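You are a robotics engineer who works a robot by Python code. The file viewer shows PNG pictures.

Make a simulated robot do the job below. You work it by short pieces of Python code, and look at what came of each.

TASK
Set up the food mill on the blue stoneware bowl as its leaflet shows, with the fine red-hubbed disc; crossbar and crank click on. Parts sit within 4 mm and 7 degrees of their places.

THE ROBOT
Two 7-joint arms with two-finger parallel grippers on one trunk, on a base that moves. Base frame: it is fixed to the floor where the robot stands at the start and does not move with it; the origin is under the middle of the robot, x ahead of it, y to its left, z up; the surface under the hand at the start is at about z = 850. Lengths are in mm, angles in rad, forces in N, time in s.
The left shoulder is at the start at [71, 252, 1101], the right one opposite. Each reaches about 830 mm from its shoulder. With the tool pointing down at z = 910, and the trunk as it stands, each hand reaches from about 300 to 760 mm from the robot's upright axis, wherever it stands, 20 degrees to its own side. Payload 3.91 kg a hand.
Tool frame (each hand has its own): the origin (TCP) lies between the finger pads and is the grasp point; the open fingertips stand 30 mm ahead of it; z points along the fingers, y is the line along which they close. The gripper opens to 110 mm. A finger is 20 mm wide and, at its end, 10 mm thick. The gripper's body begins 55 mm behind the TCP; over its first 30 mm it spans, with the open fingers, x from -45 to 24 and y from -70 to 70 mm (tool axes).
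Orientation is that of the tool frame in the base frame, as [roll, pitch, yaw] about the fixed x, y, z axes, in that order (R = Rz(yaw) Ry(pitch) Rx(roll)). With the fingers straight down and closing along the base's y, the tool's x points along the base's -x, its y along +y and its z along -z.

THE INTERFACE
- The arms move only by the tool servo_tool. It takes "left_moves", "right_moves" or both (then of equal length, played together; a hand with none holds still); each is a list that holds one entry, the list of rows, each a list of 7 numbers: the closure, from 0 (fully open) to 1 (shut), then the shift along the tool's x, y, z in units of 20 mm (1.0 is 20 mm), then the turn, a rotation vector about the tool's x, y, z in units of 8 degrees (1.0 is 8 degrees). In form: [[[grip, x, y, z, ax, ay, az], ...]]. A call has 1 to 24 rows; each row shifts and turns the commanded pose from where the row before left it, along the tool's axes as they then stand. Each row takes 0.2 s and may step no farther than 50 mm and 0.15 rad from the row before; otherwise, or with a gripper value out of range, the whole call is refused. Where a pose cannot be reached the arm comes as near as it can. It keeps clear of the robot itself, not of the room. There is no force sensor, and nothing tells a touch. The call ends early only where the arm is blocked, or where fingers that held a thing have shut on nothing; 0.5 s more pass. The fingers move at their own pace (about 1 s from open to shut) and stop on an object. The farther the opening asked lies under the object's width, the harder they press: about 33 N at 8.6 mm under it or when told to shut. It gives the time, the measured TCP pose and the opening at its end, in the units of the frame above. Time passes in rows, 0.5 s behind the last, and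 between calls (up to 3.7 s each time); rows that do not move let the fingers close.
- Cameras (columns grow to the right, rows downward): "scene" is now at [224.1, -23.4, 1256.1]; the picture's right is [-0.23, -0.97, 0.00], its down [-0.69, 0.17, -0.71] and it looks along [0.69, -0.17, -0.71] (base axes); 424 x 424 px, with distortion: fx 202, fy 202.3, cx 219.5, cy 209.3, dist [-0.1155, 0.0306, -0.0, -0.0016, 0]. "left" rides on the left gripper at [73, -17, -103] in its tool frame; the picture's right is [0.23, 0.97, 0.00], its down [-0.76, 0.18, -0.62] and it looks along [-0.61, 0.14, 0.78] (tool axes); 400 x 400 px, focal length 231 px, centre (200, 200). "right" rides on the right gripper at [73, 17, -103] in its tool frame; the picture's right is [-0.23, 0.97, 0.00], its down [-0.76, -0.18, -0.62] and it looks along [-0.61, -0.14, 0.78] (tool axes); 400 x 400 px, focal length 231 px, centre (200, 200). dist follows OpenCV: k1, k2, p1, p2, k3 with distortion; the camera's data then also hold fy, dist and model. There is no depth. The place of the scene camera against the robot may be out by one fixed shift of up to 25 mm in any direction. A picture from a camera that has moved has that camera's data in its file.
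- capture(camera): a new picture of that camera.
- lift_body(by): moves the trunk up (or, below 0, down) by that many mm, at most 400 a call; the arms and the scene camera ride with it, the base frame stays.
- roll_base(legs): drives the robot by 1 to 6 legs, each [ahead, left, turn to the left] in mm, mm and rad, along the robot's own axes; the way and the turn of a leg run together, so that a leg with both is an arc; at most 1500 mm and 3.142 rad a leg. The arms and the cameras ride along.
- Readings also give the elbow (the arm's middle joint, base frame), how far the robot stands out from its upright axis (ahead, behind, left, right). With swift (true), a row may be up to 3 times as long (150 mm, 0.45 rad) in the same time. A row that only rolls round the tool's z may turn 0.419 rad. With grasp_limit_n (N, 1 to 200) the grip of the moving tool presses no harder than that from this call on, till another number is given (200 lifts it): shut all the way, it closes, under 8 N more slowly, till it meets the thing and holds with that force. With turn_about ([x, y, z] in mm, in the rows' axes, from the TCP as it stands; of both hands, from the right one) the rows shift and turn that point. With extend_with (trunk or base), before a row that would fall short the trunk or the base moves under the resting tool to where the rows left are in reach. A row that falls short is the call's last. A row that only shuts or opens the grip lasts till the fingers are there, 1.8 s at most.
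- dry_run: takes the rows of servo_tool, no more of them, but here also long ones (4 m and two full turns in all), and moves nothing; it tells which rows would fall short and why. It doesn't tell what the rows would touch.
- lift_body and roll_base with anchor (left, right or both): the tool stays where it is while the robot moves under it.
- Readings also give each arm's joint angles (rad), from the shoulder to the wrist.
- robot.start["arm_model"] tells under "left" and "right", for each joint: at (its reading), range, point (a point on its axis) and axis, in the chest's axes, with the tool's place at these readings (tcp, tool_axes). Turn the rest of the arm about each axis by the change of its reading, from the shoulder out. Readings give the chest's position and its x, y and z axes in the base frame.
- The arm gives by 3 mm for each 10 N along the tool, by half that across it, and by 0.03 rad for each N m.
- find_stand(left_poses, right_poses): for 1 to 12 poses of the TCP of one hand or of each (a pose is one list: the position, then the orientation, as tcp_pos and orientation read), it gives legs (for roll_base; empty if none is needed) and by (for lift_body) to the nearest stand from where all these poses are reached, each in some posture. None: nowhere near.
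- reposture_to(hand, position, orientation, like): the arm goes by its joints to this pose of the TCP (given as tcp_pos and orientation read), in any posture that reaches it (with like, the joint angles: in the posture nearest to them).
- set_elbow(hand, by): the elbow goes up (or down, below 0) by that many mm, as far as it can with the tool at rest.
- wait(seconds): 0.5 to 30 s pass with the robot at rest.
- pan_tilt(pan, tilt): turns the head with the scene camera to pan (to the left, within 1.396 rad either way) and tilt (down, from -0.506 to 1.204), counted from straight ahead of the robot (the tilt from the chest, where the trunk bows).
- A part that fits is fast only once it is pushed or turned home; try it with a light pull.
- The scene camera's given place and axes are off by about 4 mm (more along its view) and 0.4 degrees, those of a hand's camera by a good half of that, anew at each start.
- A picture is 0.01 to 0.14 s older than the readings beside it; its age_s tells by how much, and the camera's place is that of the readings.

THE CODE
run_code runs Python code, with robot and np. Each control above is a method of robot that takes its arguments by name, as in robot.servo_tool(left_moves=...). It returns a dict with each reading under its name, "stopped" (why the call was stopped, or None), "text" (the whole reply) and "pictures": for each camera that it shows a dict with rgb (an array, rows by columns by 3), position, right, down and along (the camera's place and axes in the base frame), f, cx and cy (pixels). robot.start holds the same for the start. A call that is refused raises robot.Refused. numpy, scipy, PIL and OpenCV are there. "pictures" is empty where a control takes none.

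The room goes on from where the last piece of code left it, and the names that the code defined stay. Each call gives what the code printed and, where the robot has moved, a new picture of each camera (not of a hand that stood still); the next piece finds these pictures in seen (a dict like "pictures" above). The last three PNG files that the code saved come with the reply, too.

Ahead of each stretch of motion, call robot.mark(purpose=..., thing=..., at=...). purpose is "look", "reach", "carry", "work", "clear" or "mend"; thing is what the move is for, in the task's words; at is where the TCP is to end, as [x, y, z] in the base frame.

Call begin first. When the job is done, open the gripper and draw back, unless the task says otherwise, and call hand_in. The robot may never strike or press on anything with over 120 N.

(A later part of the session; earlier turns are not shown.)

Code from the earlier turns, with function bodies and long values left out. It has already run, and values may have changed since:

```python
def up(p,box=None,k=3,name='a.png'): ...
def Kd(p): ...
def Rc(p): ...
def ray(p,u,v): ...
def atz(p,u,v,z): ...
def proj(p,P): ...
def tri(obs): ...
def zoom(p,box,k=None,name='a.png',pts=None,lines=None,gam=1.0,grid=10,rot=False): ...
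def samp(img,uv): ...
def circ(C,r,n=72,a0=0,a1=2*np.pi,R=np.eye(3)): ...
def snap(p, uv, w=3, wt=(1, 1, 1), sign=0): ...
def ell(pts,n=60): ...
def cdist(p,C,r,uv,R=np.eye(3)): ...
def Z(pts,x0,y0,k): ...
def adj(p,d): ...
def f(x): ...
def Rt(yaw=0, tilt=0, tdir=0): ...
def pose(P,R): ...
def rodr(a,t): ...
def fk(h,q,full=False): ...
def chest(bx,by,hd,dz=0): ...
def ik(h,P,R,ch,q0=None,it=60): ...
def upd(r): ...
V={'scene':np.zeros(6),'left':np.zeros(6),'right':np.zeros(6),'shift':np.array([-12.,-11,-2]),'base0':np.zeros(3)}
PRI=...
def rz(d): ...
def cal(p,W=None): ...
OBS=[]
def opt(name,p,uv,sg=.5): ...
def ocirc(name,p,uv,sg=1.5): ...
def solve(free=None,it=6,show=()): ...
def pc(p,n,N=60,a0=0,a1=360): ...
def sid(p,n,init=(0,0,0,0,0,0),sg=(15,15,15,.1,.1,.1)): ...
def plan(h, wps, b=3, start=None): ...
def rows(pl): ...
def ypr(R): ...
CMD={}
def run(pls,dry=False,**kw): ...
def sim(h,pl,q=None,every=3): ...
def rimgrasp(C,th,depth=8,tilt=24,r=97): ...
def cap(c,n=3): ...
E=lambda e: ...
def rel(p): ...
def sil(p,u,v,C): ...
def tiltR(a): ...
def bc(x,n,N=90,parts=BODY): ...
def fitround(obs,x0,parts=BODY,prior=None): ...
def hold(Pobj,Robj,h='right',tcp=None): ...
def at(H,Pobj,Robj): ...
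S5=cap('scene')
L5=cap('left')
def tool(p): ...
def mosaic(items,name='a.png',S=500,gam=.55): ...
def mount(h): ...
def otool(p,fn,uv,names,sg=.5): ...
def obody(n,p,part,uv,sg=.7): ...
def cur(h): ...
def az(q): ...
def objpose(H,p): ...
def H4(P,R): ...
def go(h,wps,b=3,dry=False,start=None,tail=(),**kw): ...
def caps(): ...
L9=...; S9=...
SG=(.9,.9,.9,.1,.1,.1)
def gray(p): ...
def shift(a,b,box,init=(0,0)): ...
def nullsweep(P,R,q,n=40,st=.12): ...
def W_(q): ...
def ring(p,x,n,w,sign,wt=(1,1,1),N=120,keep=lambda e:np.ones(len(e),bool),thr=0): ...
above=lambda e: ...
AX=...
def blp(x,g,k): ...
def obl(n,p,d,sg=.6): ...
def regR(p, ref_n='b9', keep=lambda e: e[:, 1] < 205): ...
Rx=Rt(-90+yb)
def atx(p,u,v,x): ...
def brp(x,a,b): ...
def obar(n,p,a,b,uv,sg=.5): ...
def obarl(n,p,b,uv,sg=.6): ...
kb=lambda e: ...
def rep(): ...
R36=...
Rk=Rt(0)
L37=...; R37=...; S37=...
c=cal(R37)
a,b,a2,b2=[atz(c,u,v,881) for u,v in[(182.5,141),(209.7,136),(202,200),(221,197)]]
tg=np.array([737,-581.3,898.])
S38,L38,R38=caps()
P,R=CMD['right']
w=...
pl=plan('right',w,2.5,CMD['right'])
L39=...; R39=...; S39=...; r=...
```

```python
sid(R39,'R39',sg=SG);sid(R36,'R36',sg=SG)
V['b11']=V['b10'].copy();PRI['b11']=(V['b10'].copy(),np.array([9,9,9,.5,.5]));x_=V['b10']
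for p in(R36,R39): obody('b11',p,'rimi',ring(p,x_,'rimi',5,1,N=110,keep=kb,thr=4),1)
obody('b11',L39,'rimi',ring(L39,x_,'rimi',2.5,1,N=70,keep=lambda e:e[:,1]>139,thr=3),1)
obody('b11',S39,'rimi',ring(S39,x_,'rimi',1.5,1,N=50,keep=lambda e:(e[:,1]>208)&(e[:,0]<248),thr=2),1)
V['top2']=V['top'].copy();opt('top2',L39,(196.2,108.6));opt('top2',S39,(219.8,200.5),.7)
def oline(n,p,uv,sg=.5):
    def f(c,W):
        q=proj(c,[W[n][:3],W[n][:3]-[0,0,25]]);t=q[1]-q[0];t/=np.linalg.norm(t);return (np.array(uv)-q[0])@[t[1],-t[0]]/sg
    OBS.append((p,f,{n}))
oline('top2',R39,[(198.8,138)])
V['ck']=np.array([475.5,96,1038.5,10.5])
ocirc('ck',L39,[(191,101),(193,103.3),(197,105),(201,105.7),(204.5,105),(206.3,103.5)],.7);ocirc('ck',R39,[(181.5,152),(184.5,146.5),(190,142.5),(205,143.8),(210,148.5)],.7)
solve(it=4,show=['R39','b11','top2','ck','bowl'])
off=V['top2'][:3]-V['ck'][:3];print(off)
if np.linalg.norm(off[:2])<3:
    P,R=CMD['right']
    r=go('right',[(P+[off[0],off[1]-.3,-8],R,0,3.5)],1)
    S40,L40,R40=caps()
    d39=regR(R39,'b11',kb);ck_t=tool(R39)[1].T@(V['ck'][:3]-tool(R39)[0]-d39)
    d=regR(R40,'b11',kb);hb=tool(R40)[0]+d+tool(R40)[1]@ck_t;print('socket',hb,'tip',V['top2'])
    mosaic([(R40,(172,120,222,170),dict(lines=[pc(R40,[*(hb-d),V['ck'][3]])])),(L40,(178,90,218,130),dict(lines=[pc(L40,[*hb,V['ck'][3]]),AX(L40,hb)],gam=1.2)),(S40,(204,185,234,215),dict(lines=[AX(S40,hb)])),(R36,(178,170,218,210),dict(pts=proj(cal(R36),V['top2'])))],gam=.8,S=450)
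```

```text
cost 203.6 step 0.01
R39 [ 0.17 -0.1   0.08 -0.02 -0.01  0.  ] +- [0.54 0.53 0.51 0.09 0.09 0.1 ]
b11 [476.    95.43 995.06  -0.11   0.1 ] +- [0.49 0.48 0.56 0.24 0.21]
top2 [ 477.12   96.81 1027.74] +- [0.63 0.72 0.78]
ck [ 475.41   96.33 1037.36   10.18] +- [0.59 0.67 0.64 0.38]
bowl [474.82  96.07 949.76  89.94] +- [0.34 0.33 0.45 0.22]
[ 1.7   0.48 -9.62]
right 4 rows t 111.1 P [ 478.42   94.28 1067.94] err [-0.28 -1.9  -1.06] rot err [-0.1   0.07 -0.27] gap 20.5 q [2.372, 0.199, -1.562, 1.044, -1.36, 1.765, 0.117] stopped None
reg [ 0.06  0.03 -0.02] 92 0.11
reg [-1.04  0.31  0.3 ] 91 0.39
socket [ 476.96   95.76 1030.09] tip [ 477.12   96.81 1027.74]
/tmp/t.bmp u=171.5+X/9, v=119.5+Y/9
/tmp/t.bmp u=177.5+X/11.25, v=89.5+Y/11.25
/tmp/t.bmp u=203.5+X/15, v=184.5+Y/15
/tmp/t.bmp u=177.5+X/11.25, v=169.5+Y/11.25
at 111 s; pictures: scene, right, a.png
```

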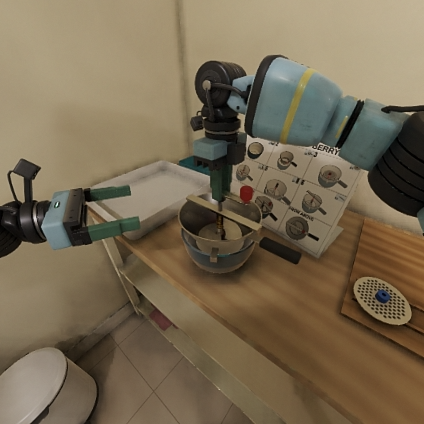

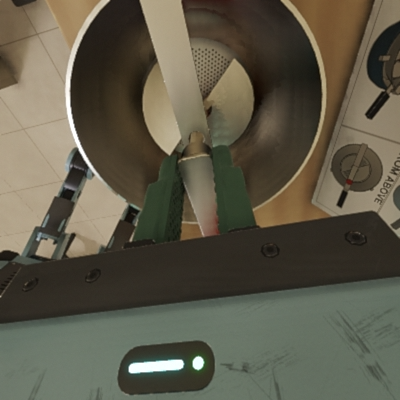

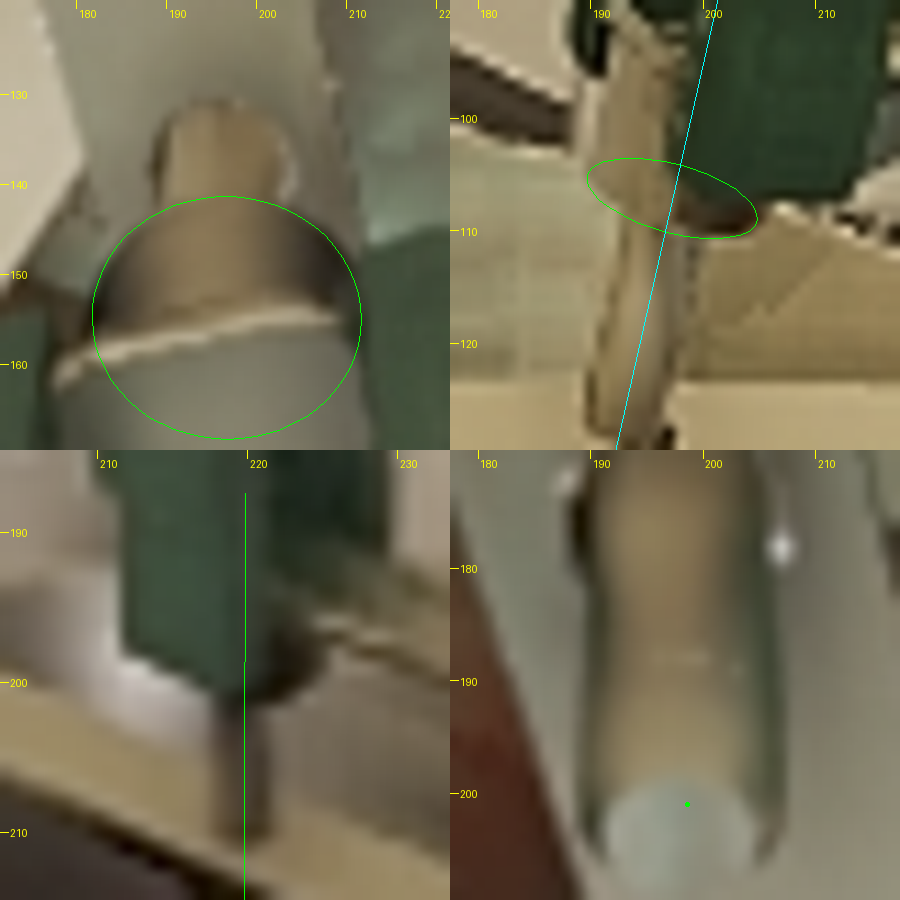

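```python
P,R=CMD['right']
r=go('right',[(P+[-.5,.4,-1.8],R,0,2),(P+[-.5,.3,-12],R,0,2.6)],1)
def rep():
    S,L,R_=caps();d=regR(R_,'b11',kb);hb=tool(R_)[0]+d+tool(R_)[1]@ck_t
    print('socket',hb,'mill',shift(L39,L,(110,155,140,175)),shift(L39,L,(225,180,250,203)),'in hand',shift(R39,R_,(180,150,210,165)));return S,L,R_
S41,L41,R41=rep()
zoom(L41,(170,60,265,145),None,'b.png',gam=1)
```

```text
right 6 rows t 112.7 P [ 476.66   95.75 1054.43] err [-1.54 -0.73 -2.57] rot err [-0.06  0.16 -0.27] gap 20.5 q [2.353, 0.204, -1.569, 1.063, -1.37, 1.744, 0.127] stopped None
reg [-0.21  0.05  1.19] 82 0.3
socket [ 475.97   96.99 1017.46] mill (array([ 0.01, -0.01]), 0.995) (array([ 0.04, -0.06]), 0.995) in hand (array([-0.21,  0.18]), 0.943)
b.png u=169.5+X/10.5263, v=59.5+Y/10.5263
at 113 s; pictures: scene, right, b.png
```

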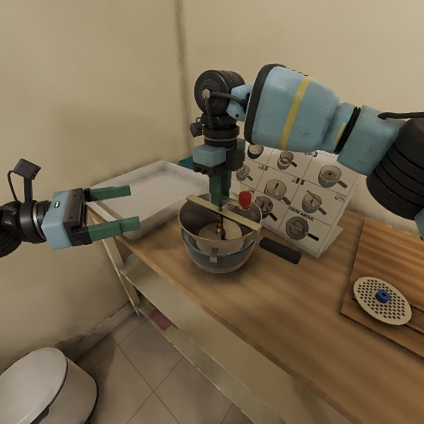

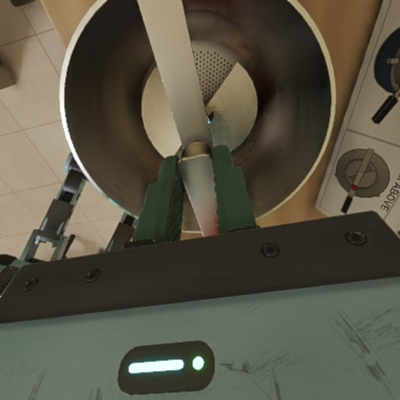

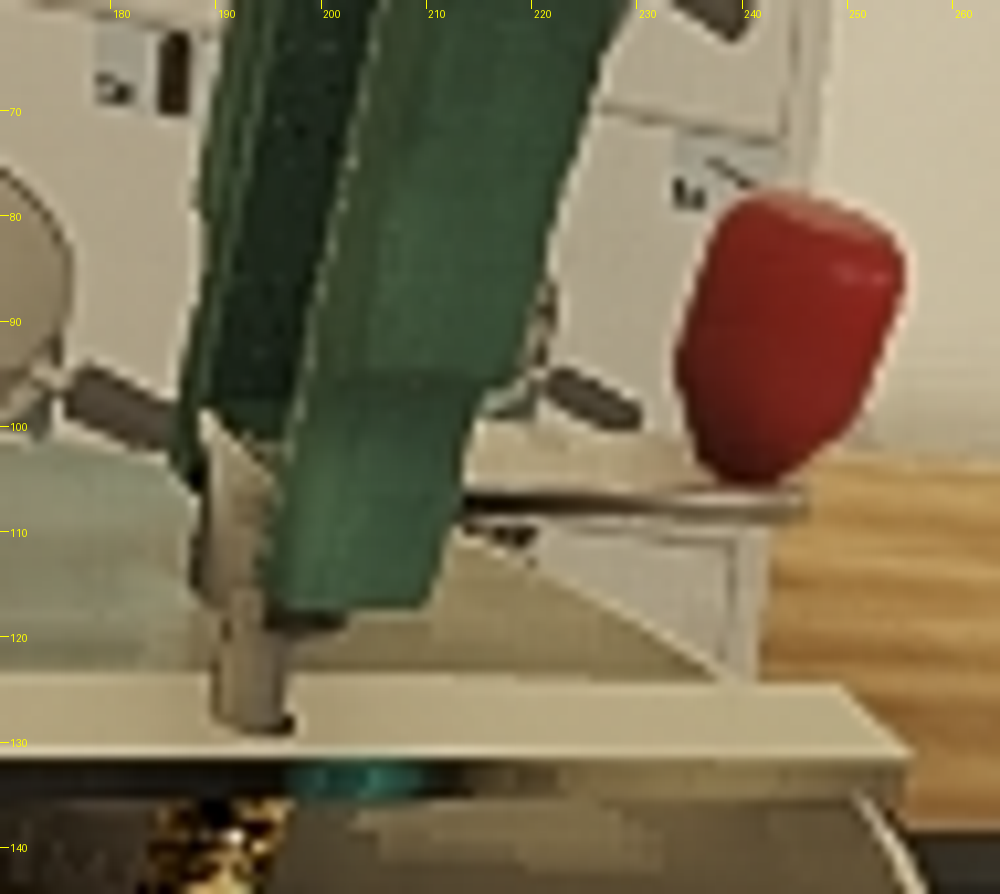

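```python
robot.mark(purpose='work',thing='crank',at=[476.5,95.5,1049])
P,R=CMD['right']
r=go('right',[(P+[0,-.1,-12],R,0,2.5)],1,tail=(0,))
S42,L42,R42=rep()
zoom(L42,(170,60,265,145),None,'b.png',gam=1)
```

```text
right 7 rows t 114.5 P [ 478.06   95.03 1051.61] err [-0.15 -1.36  6.61] rot err [ 0.36 -0.13 -0.37] gap 20.5 q [2.36, 0.213, -1.593, 1.079, -1.356, 1.719, 0.131] stopped None
reg [-1.28 -0.35  0.09] 81 0.45
socket [ 476.49   96.15 1013.55] mill (array([-0.8 , -0.21]), 0.974) (array([-0.66,  0.08]), 0.969) in hand (array([-0.39,  0.03]), 0.922)
b.png u=169.5+X/10.5263, v=59.5+Y/10.5263
at 115 s; pictures: scene, right, b.png
```

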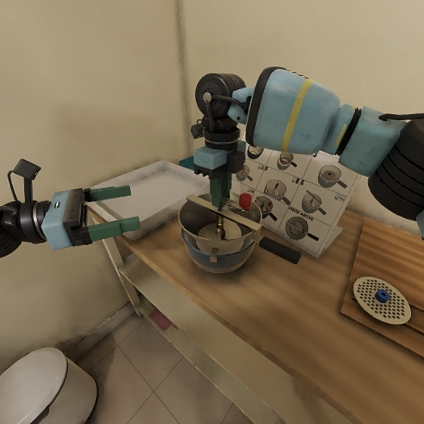

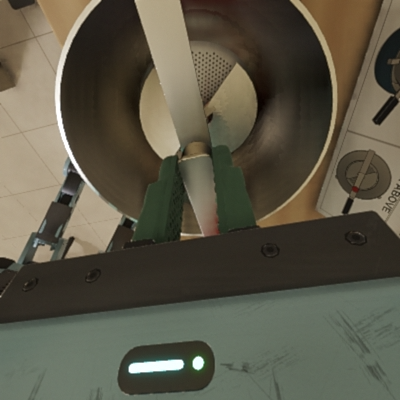

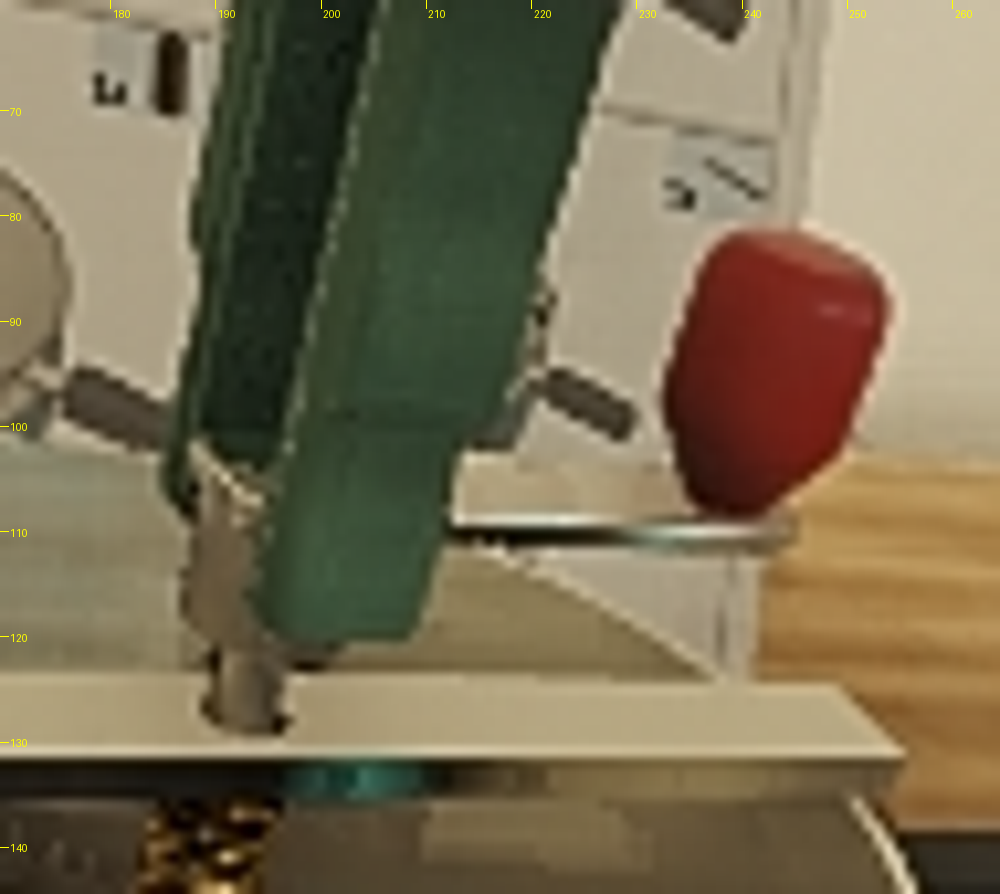

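```python
P,R=CMD['right']
r=go('right',[(P+[0,0,12],R,0,3.5)],1,tail=(0,0,0,0))
S43,L43,R43=rep()
print('leaflet',shift(L41,L43,(135,60,182,100)),'knob',shift(L41,L43,(230,72,260,108)),'wing',shift(L41,L43,(152,142,178,156)),'spring',shift(L41,L43,(179,140,196,162)))
print('pressed: leaflet',shift(L41,L42,(135,60,182,100)),'knob',shift(L41,L42,(230,72,260,108)),'wing',shift(L41,L42,(152,142,178,156)),'spring',shift(L41,L42,(179,140,196,162)))
mosaic([(L42,(145,75,260,180),dict(gam=1)),(L43,(145,75,260,180),dict(gam=1)),(R42,(130,30,270,170)),(R43,(130,30,270,170))],'a.png',gam=.8,S=480)
```

```text
right 9 rows t 116.4 P [ 478.36   95.56 1053.85] err [ 0.15 -0.82 -3.15] rot err [-0.1   0.07 -0.24] gap 20.5 q [2.363, 0.204, -1.592, 1.063, -1.351, 1.731, 0.124] stopped None
reg [-1.26  0.09 -0.56] 81 0.16
socket [ 476.68   96.82 1015.13] mill (array([-0.35, -0.81]), 0.959) (array([0.19, 0.21]), 0.985) in hand (array([-0.41,  0.11]), 0.933)
leaflet (array([0.14, 0.02]), 0.996) knob (array([-0.65,  1.27]), 0.987) wing (array([-0.67, -0.53]), 0.973) spring (array([-0.  , -0.24]), 0.594)
pressed: leaflet (array([-0.41,  0.06]), 0.992) knob (array([-1.28,  3.17]), 0.982) wing (array([-0.79,  0.09]), 0.967) spring (array([-0.53,  0.25]), 0.604)
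/tmp/t.bmp u=144.5+X/4.17391, v=74.5+Y/4.17391
/tmp/t.bmp u=144.5+X/4.17391, v=74.5+Y/4.17391
/tmp/t.bmp u=129.5+X/3.42857, v=29.5+Y/3.42857
/tmp/t.bmp u=129.5+X/3.42857, v=29.5+Y/3.42857
at 116 s; pictures: scene, a.png
```

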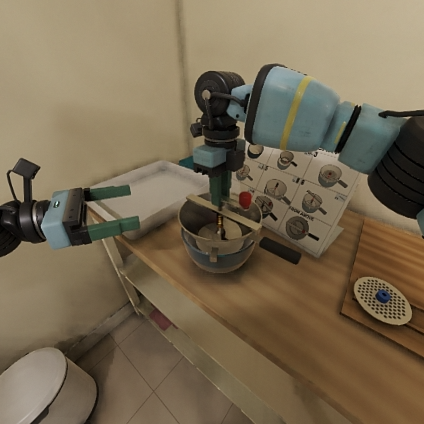

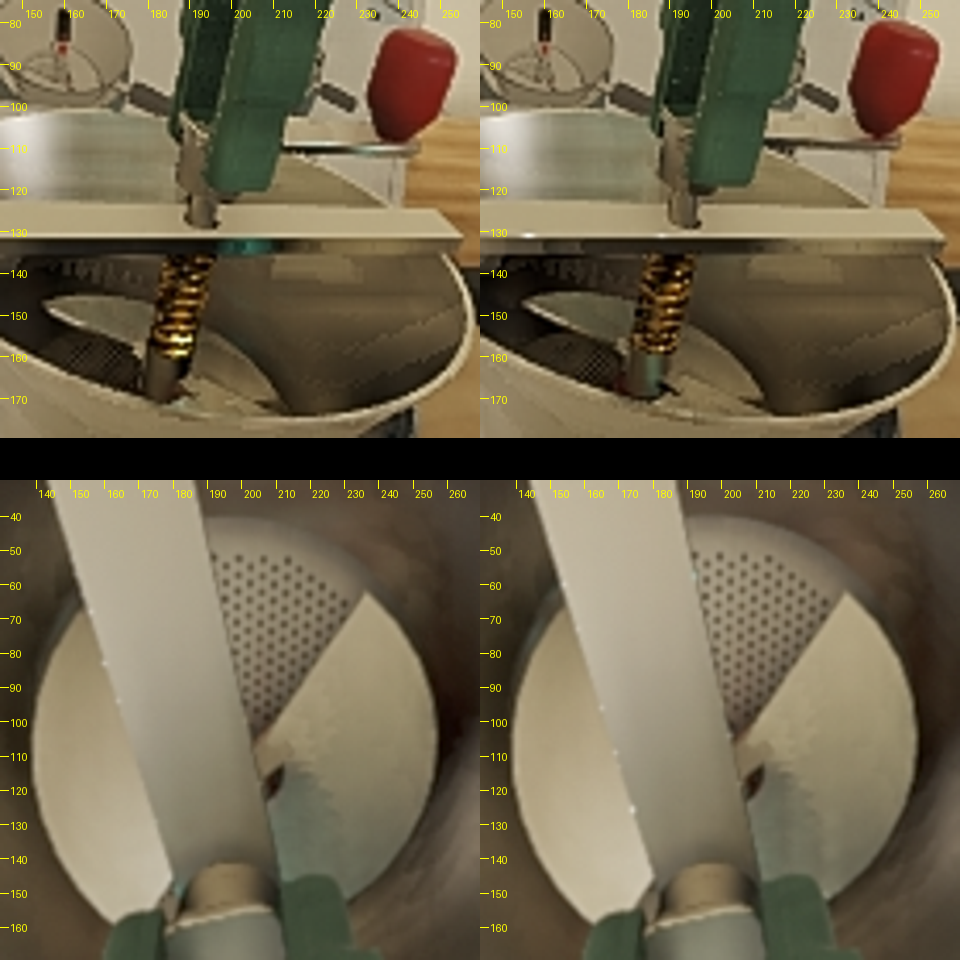

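```python
r=upd(robot.wait(seconds=1.0));print(cur('right')[0],CMD['right'][0])
S44,L44,R44=rep()
def cmpL(a,b): print('leaflet',shift(a,b,(135,60,182,100)),'knob',shift(a,b,(230,72,260,108)),'wing',shift(a,b,(152,142,178,156)),'bar',shift(a,b,(112,118,135,146)),shift(a,b,(238,120,262,140)),'handle',shift(a,b,(262,135,296,156)))
cmpL(L42,L43);cmpL(L42,L44)
print('wing in hand cam',shift(R42,R44,(222,56,262,110)),'rim',shift(R42,R44,(300,20,345,190)),shift(R42,R44,(50,20,95,190)))
```

```text
[ 478.43   95.62 1053.92] [ 478.2    96.38 1057.  ]
reg [-1.32 -0.07 -0.6 ] 81 0.16
socket [ 476.68   96.73 1015.15] mill (array([-0.53, -1.08]), 0.948) (array([0.04, 0.19]), 0.987) in hand (array([-0.4 ,  0.13]), 0.928)
leaflet (array([ 0.5, -0.1]), 0.994) knob (array([ 0.61, -1.77]), 0.99) wing (array([ 0.13, -0.66]), 0.988) bar (array([ 0.72, -0.45]), 0.946) (array([0.76, 0.26]), 0.989) handle (array([0.61, 0.39]), 0.993)
leaflet (array([ 0.44, -0.21]), 0.993) knob (array([ 0.62, -1.9 ]), 0.99) wing (array([-0.11, -0.78]), 0.991) bar (array([ 0.49, -0.83]), 0.956) (array([0.71, 0.26]), 0.984) handle (array([0.54, 0.41]), 0.991)
wing in hand cam (array([ 0.07, -0.04]), 0.997) rim (array([-1.09,  0.13]), 0.996) (array([ 1.28, -0.22]), 0.994)
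at 117 s; pictures: scene
```

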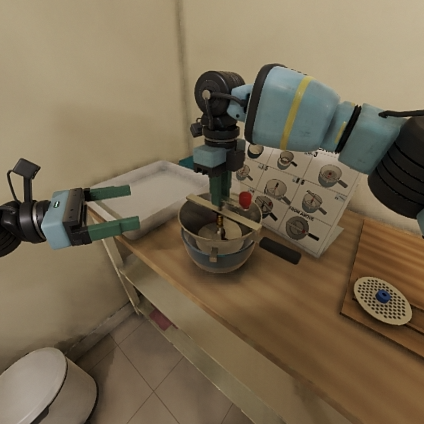

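```python
P,R=CMD['right']
r=go('right',[(P+[-.8,0,3],R,0,2)],1,tail=(0,))
S45,L45,R45=rep();cmpL(L42,L45)
print('wing in hand cam',shift(R42,R45,(222,56,262,110)),'rim',shift(R42,R45,(300,20,345,190)),shift(R42,R45,(50,20,95,190)))
mosaic([(L42,(105,70,265,215),dict(gam=1)),(L45,(105,70,265,215),dict(gam=1))],'a.png',gam=.8,S=600)
```

```text
right 4 rows t 118.5 P [ 476.49   96.25 1055.67] err [-0.92 -0.13 -4.33] rot err [ 0.16  0.23 -0.3 ] gap 20.5 q [2.368, 0.206, -1.588, 1.063, -1.349, 1.733, 0.126] stopped None
reg [ 0.81 -2.   -2.25] 82 0.68
socket [ 476.77   95.6  1015.27] mill (array([-1.64, -4.04]), 0.907) (array([0.21, 0.05]), 0.963) in hand (array([-0.57,  0.2 ]), 0.962)
leaflet (array([ 0.46, -0.49]), 0.978) knob (array([ 1.35, -3.76]), 0.987) wing (array([ 0.7 , -2.52]), 0.924) bar (array([ 0.57, -5.05]), 0.914) (array([0.19, 0.35]), 0.979) handle (array([-0.16,  1.54]), 0.896)
wing in hand cam (array([ 0.09, -0.25]), 0.991) rim (array([-0.67, -1.94]), 0.991) (array([ 0.13, -1.57]), 0.994)
/tmp/t.bmp u=104.5+X/3.75, v=69.5+Y/3.75
/tmp/t.bmp u=104.5+X/3.75, v=69.5+Y/3.75
at 119 s; pictures: scene, right, a.png
```

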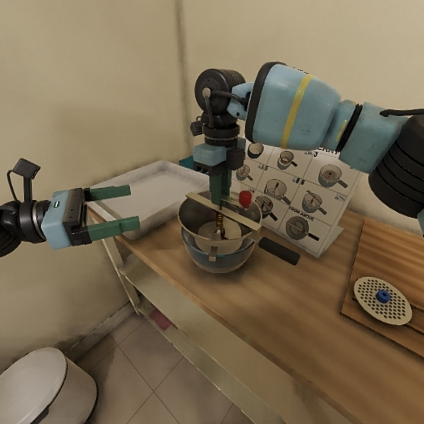

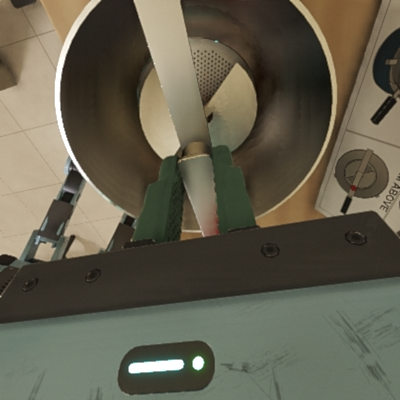

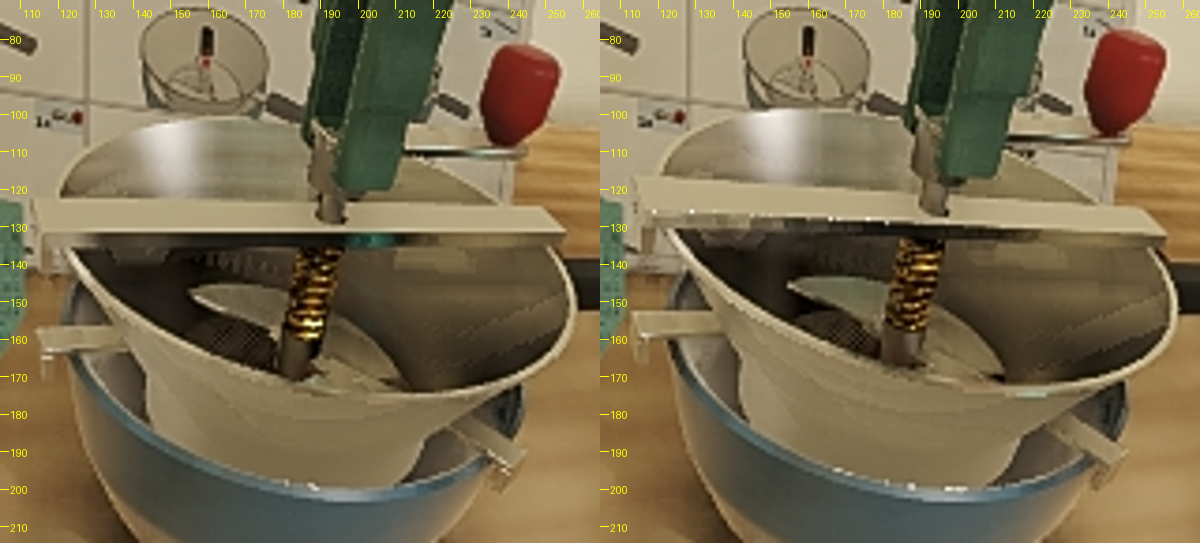

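```python
P,R=CMD['right']
r=go('right',[(P+[0,0,-8.3],R,0,2.5)],1,tail=(0,0))
S46,L46,R46=rep();cmpL(L41,L46)
if cur('right')[0][2]<1053 and not r['stopped']:
    robot.mark(purpose='clear',thing='crank',at=[520,-230,1130])
    P,R=CMD['right'];r=run({'right':[(P,R,0),(P,R,55)]})
    S47,L47,R47=caps();cmpL(L41,L47)
    sid(R47,'R47',sg=SG)
    V['b12']=V['b11'].copy();PRI['b12']=(V['b11'].copy(),np.array([9,9,9,3,3]));x_=V['b11']
    obody('b12',R47,'rimi',ring(R47,x_,'rimi',6,1,N=110,keep=kb,thr=4),1)
    obody('b12',L47,'rimi',ring(L47,x_,'rimi',2.5,1,N=70,keep=lambda e:e[:,1]>139,thr=3),1)
    obody('b12',S47,'rimi',ring(S47,x_,'rimi',1.5,1,N=50,keep=lambda e:(e[:,1]>208)&(e[:,0]<240),thr=2),1)
    solve(free=['b12','R47'],it=4);print(V['bowl'],'bowl shift',shift(L5,L47,(135,205,225,228)),shift(L5,L47,(30,0,112,115)))
    zoom(L47,(100,65,280,240),5.5,'b.png',gam=.9,lines=[AX(L47,V['b12']),proj(cal(L47),bc(V['b12'],'rimi')),pc(L47,'bowl')])
```

```text
right 7 rows t 120.0 P [ 476.65   94.7  1051.96] err [-0.75 -1.69  0.26] rot err [-0.04  0.03 -0.3 ] gap 20.5 q [2.36, 0.208, -1.592, 1.07, -1.354, 1.728, 0.127] stopped None
reg [ 0.13 -0.71 -0.08] 79 0.13
socket [ 476.39   95.19 1013.71] mill (array([-0.37, -0.19]), 0.928) (array([-0.44,  0.35]), 0.978) in hand (array([-0.53,  0.14]), 0.924)
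leaflet (array([-0.07, -0.06]), 0.997) knob (array([-0.96,  2.7 ]), 0.982) wing (array([-0.53,  0.26]), 0.973) bar (array([-1.32, -0.08]), 0.968) (array([-0.9 , -0.29]), 0.987) handle (array([-0.36, -0.18]), 0.99)
right 1 rows t 120.8 P [ 477.1    96.63 1049.77] err [-0.3   0.25 -1.93] rot err [ 0.04  0.06 -0.3 ] gap 54.7 q [2.358, 0.209, -1.592, 1.073, -1.354, 1.724, 0.129] stopped None
leaflet (array([-0.05, -0.06]), 0.997) knob (array([-0.65,  2.88]), 0.947) wing (array([-0.5 ,  0.27]), 0.97) bar (array([-1.12,  0.2 ]), 0.965) (array([-0.79, -0.23]), 0.99) handle (array([-0.33, -0.13]), 0.99)
cost 11.8 step 0.0
b12 [476.68  97.75 995.23   0.03   0.1 ] +- [0.49 0.48 0.57 0.31 0.31]
R47 [ 0.32 -0.4   0.1  -0.02 -0.01  0.01] +- [0.57 0.59 0.58 0.09 0.1  0.1 ]
[474.82  96.07 949.76  89.94] bowl shift (array([-0.23, -0.08]), 0.992) (array([-0.12,  0.16]), 0.973)
b.png u=99.5+X/5.5, v=64.5+Y/5.5
at 121 s; pictures: scene, right, b.png
```

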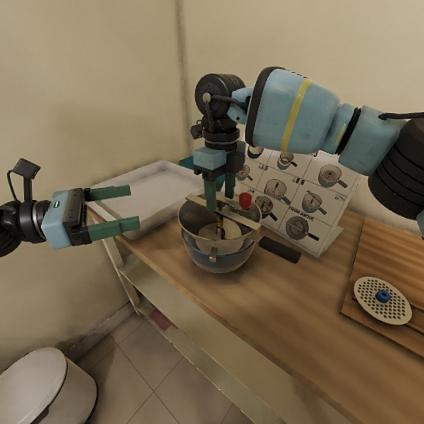

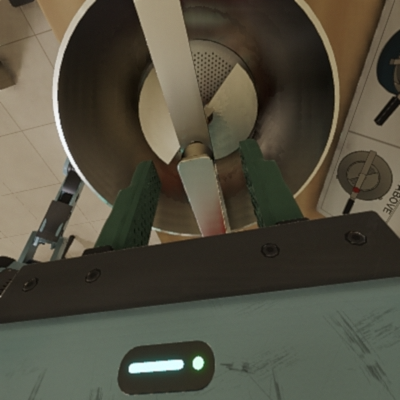

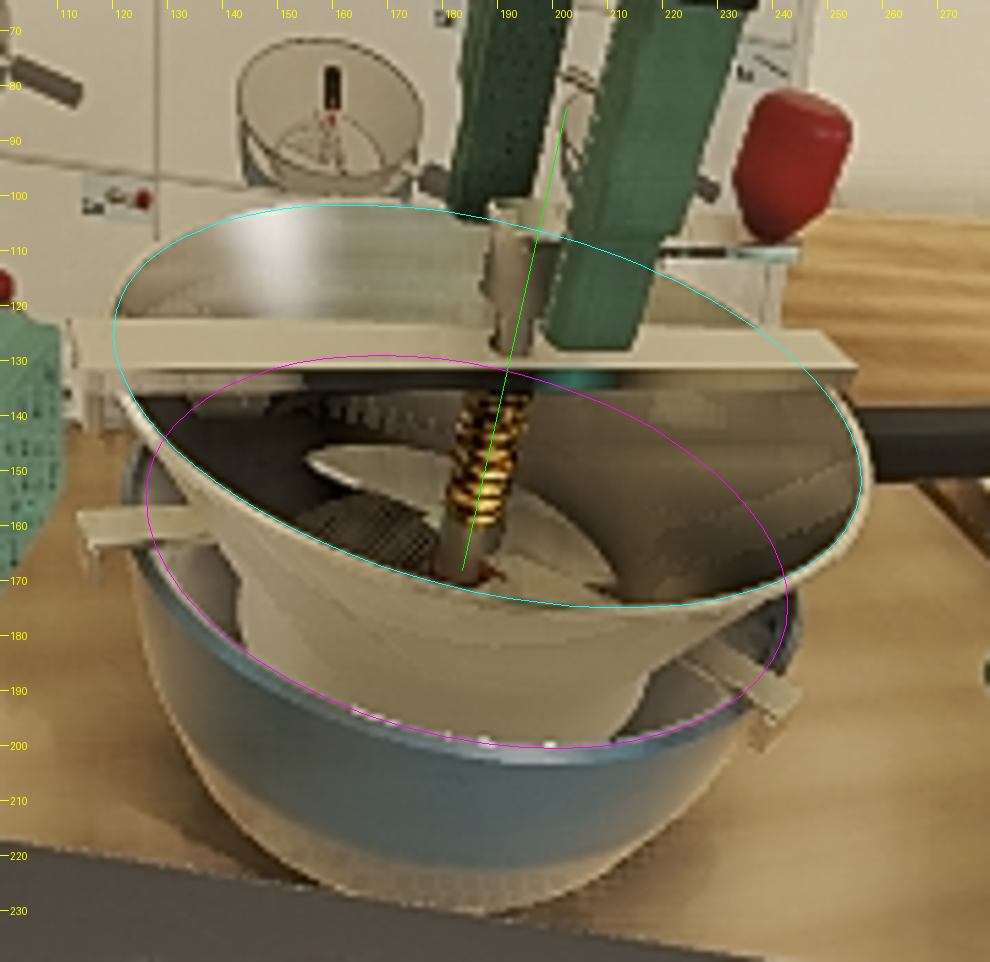

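```python
def frozen(p,ref,box):
    sh,cc=shift(ref,p,box);q=dict(p);q.update({k:ref[k] for k in('position','right','down','along')});q['cx']=ref['cx']+sh[0];q['cy']=ref['cy']+sh[1];print('frozen',sh,cc);return q
def millfit(S,L,R_=None):
    Lf=frozen(L,L5,(50,5,112,112));Sf=frozen(S,S5,(180,262,255,280));x_=V['b11']
    ob=[(cal(Lf),'rimi',ring(Lf,x_,'rimi',2.5,1,N=100,keep=lambda e:(e[:,1]>139)|((e[:,0]<130)&(e[:,1]<121)),thr=3)),(cal(Sf),'rimi',ring(Sf,x_,'rimi',1.5,1,N=70,keep=lambda e:(e[:,1]>208)&(e[:,0]<246),thr=2))]
    x=fitround(ob,np.r_[x_[:2],995,0,0],prior=np.array([9,9,.3,.05,.05]));print('offset',x[:2]-V['bowl'][:2]);return x
millfit(S9,L9);millfit(S37,L37);xm=millfit(S47,L47)
mosaic([(S9,(170,205,270,280),dict(gam=.6)),(S47,(170,205,270,280),dict(gam=.6)),(L9,(108,140,258,232)),(L47,(108,140,258,232))],'a.png',gam=.9,S=560)
print('scene hook',shift(S9,S47,(207,257,219,265)),'scene rim L',shift(S9,S47,(174,207,184,226)),'scene bowl',shift(S9,S47,(180,264,255,280)),shift(S9,S47,(222,250,258,270)))
```

```text
frozen [0.03 0.06] 0.995
frozen [-0.12  0.1 ] 0.993
fit [475.22  95.1  995.    -0.01   0.01] rms 0.39
offset [ 0.4  -0.98]
frozen [-0.03  0.13] 0.994
frozen [-0.2  -0.16] 0.993
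fit [476.77  95.65 995.    -0.01   0.01] rms 0.26
offset [ 1.96 -0.42]
frozen [-0.09  0.14] 0.962
frozen [-0.02 -0.19] 0.996
fit [476.55  96.99 994.89  -0.01   0.  ] rms 0.58
offset [1.73 0.92]
/tmp/t.bmp u=169.5+X/5.6, v=204.5+Y/5.6
/tmp/t.bmp u=169.5+X/5.6, v=204.5+Y/5.6
/tmp/t.bmp u=107.5+X/3.73333, v=139.5+Y/3.73333
/tmp/t.bmp u=107.5+X/3.73333, v=139.5+Y/3.73333
scene hook (array([-0.76, -1.3 ]), 0.933) scene rim L (array([-0.44, -1.01]), 0.948) scene bowl (array([ 0.1 , -0.23]), 0.996) (array([ 0.26, -0.58]), 0.965)
at 121 s; pictures: a.png
```

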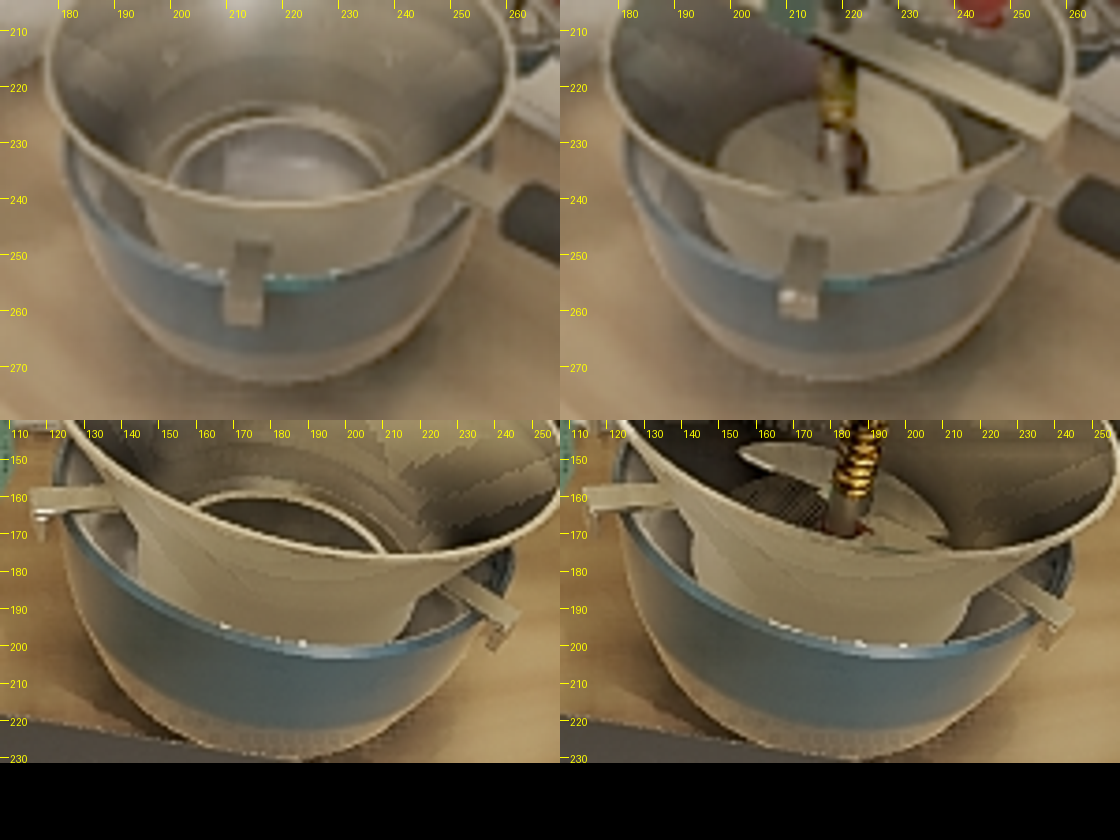

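```python
P,R=CMD['right']
robot.mark(purpose='clear',thing='food mill',at=[490,-110,1135])
w=[(P+[0,0,75],R,70,22),((490,-110,1135),Rt(-110),110,35)]
r=go('right',w,2.5,dry=True)
if 'every row' in r['text']:
    r=go('right',w,2.5)
    S48,L48,R48=caps();xm=millfit(S48,L48);cmpL(L47,L48)
    Lf=frozen(L48,L5,(50,5,112,112))
    zoom(Lf,(100,65,300,240),5,'b.png',gam=.9,lines=[AX(Lf,V['bowl'])])
    zoom(S48,(165,165,310,285),7,'c.png',gam=.6,lines=[AX(S48,V['bowl'])])
    print('blue disc',shift(S5,S48,(350,275,415,330)),'leaflet',shift(L5,L48,(50,5,112,112)))
```

```text
12 rows: every row is in reach
right 12 rows t 123.6 P [ 487.7  -108.89 1134.83] err [-2.3   1.11 -0.17] rot err [ 0.16 -0.27 -0.03] gap 108.4 q [2.581, 0.782, -1.541, 1.763, -1.147, 1.864, 0.639] stopped None
frozen [-0.2   0.18] 0.993
frozen [-0.21  0.08] 0.996
fit [476.61  97.01 994.98  -0.01   0.01] rms 0.23
offset [1.8  0.93]
leaflet (array([-0.05, -0.  ]), 0.98) knob (array([0.2 , 0.27]), 0.925) wing (array([ 1.38, -0.03]), 0.955) bar (array([0.02, 0.21]), 0.973) (array([-0.08,  0.09]), 0.979) handle (array([-0.01,  0.05]), 0.993)
frozen [-0.2   0.18] 0.993
b.png u=99.5+X/5, v=64.5+Y/5
c.png u=164.5+X/7, v=164.5+Y/7
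blue disc (array([-0.22, -0.03]), 0.995) leaflet (array([-0.2 ,  0.18]), 0.993)
at 124 s; pictures: scene, right, b.png, c.png
```

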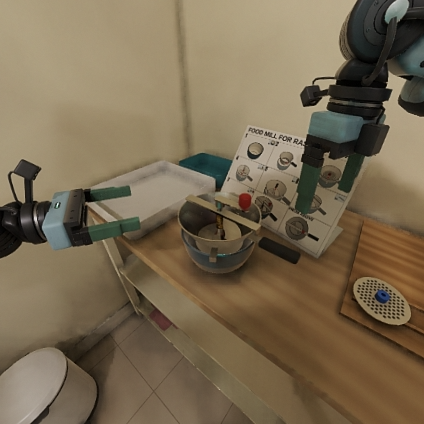

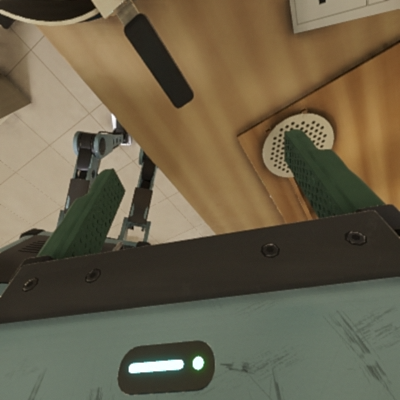

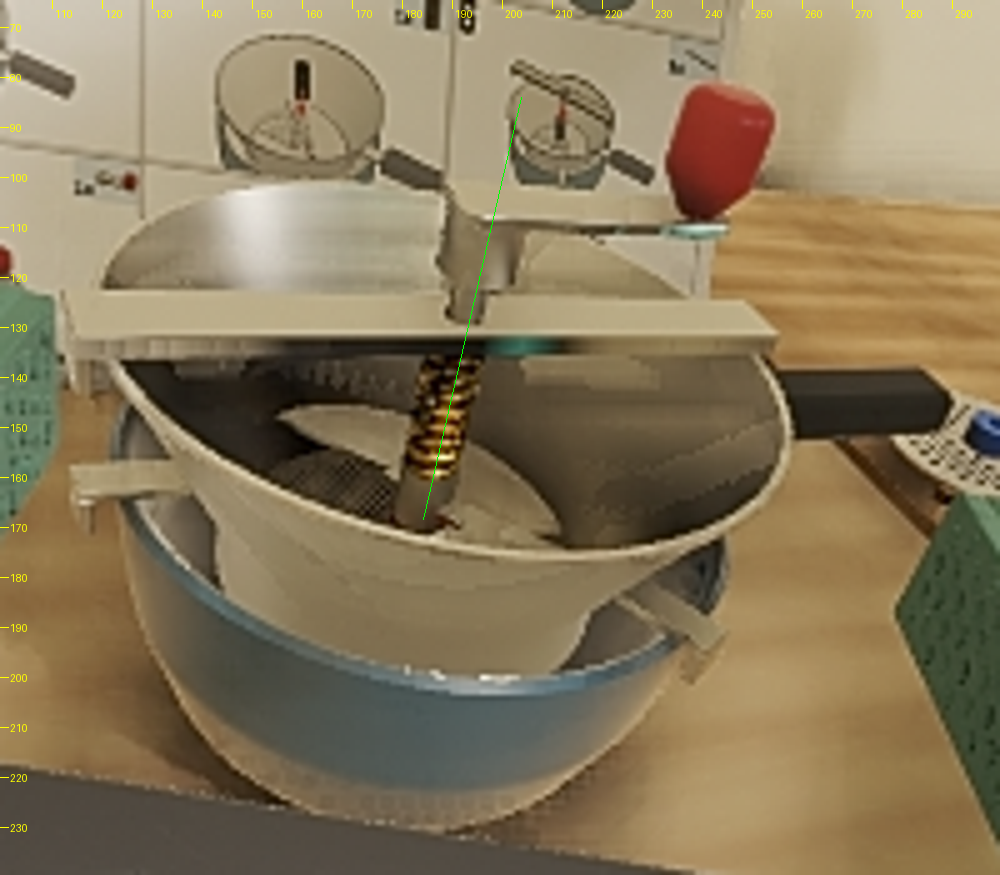

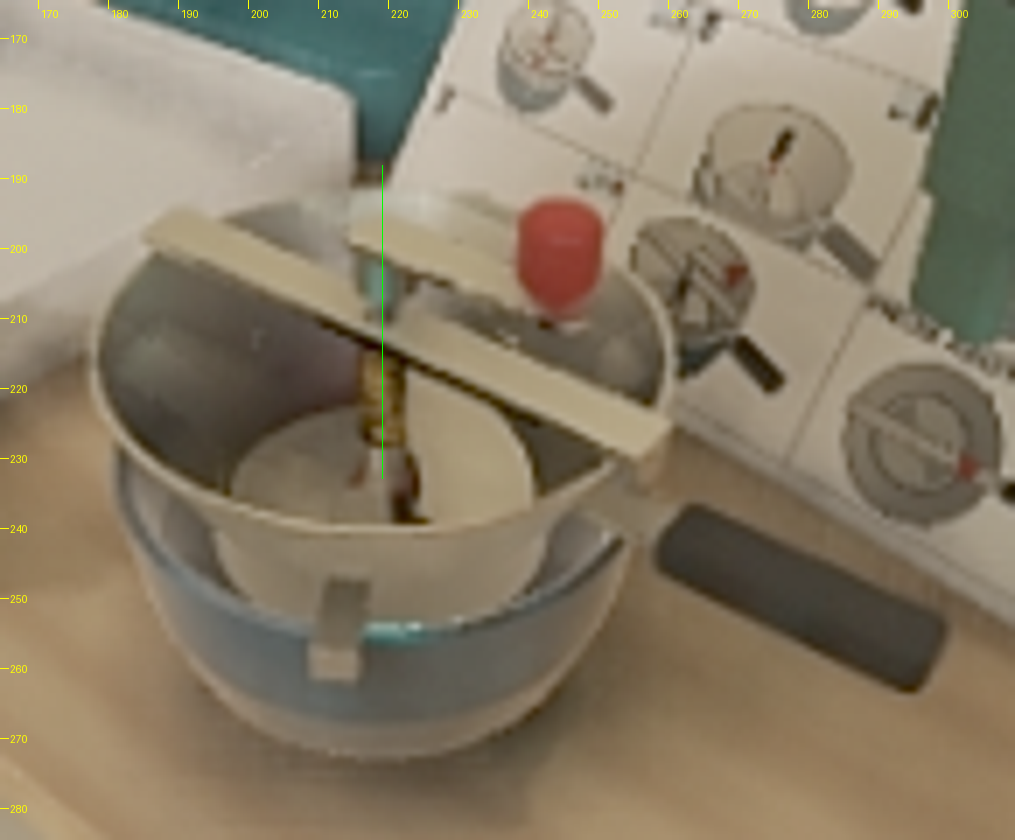

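Request:
hand_in()

```text
Handed in.
```

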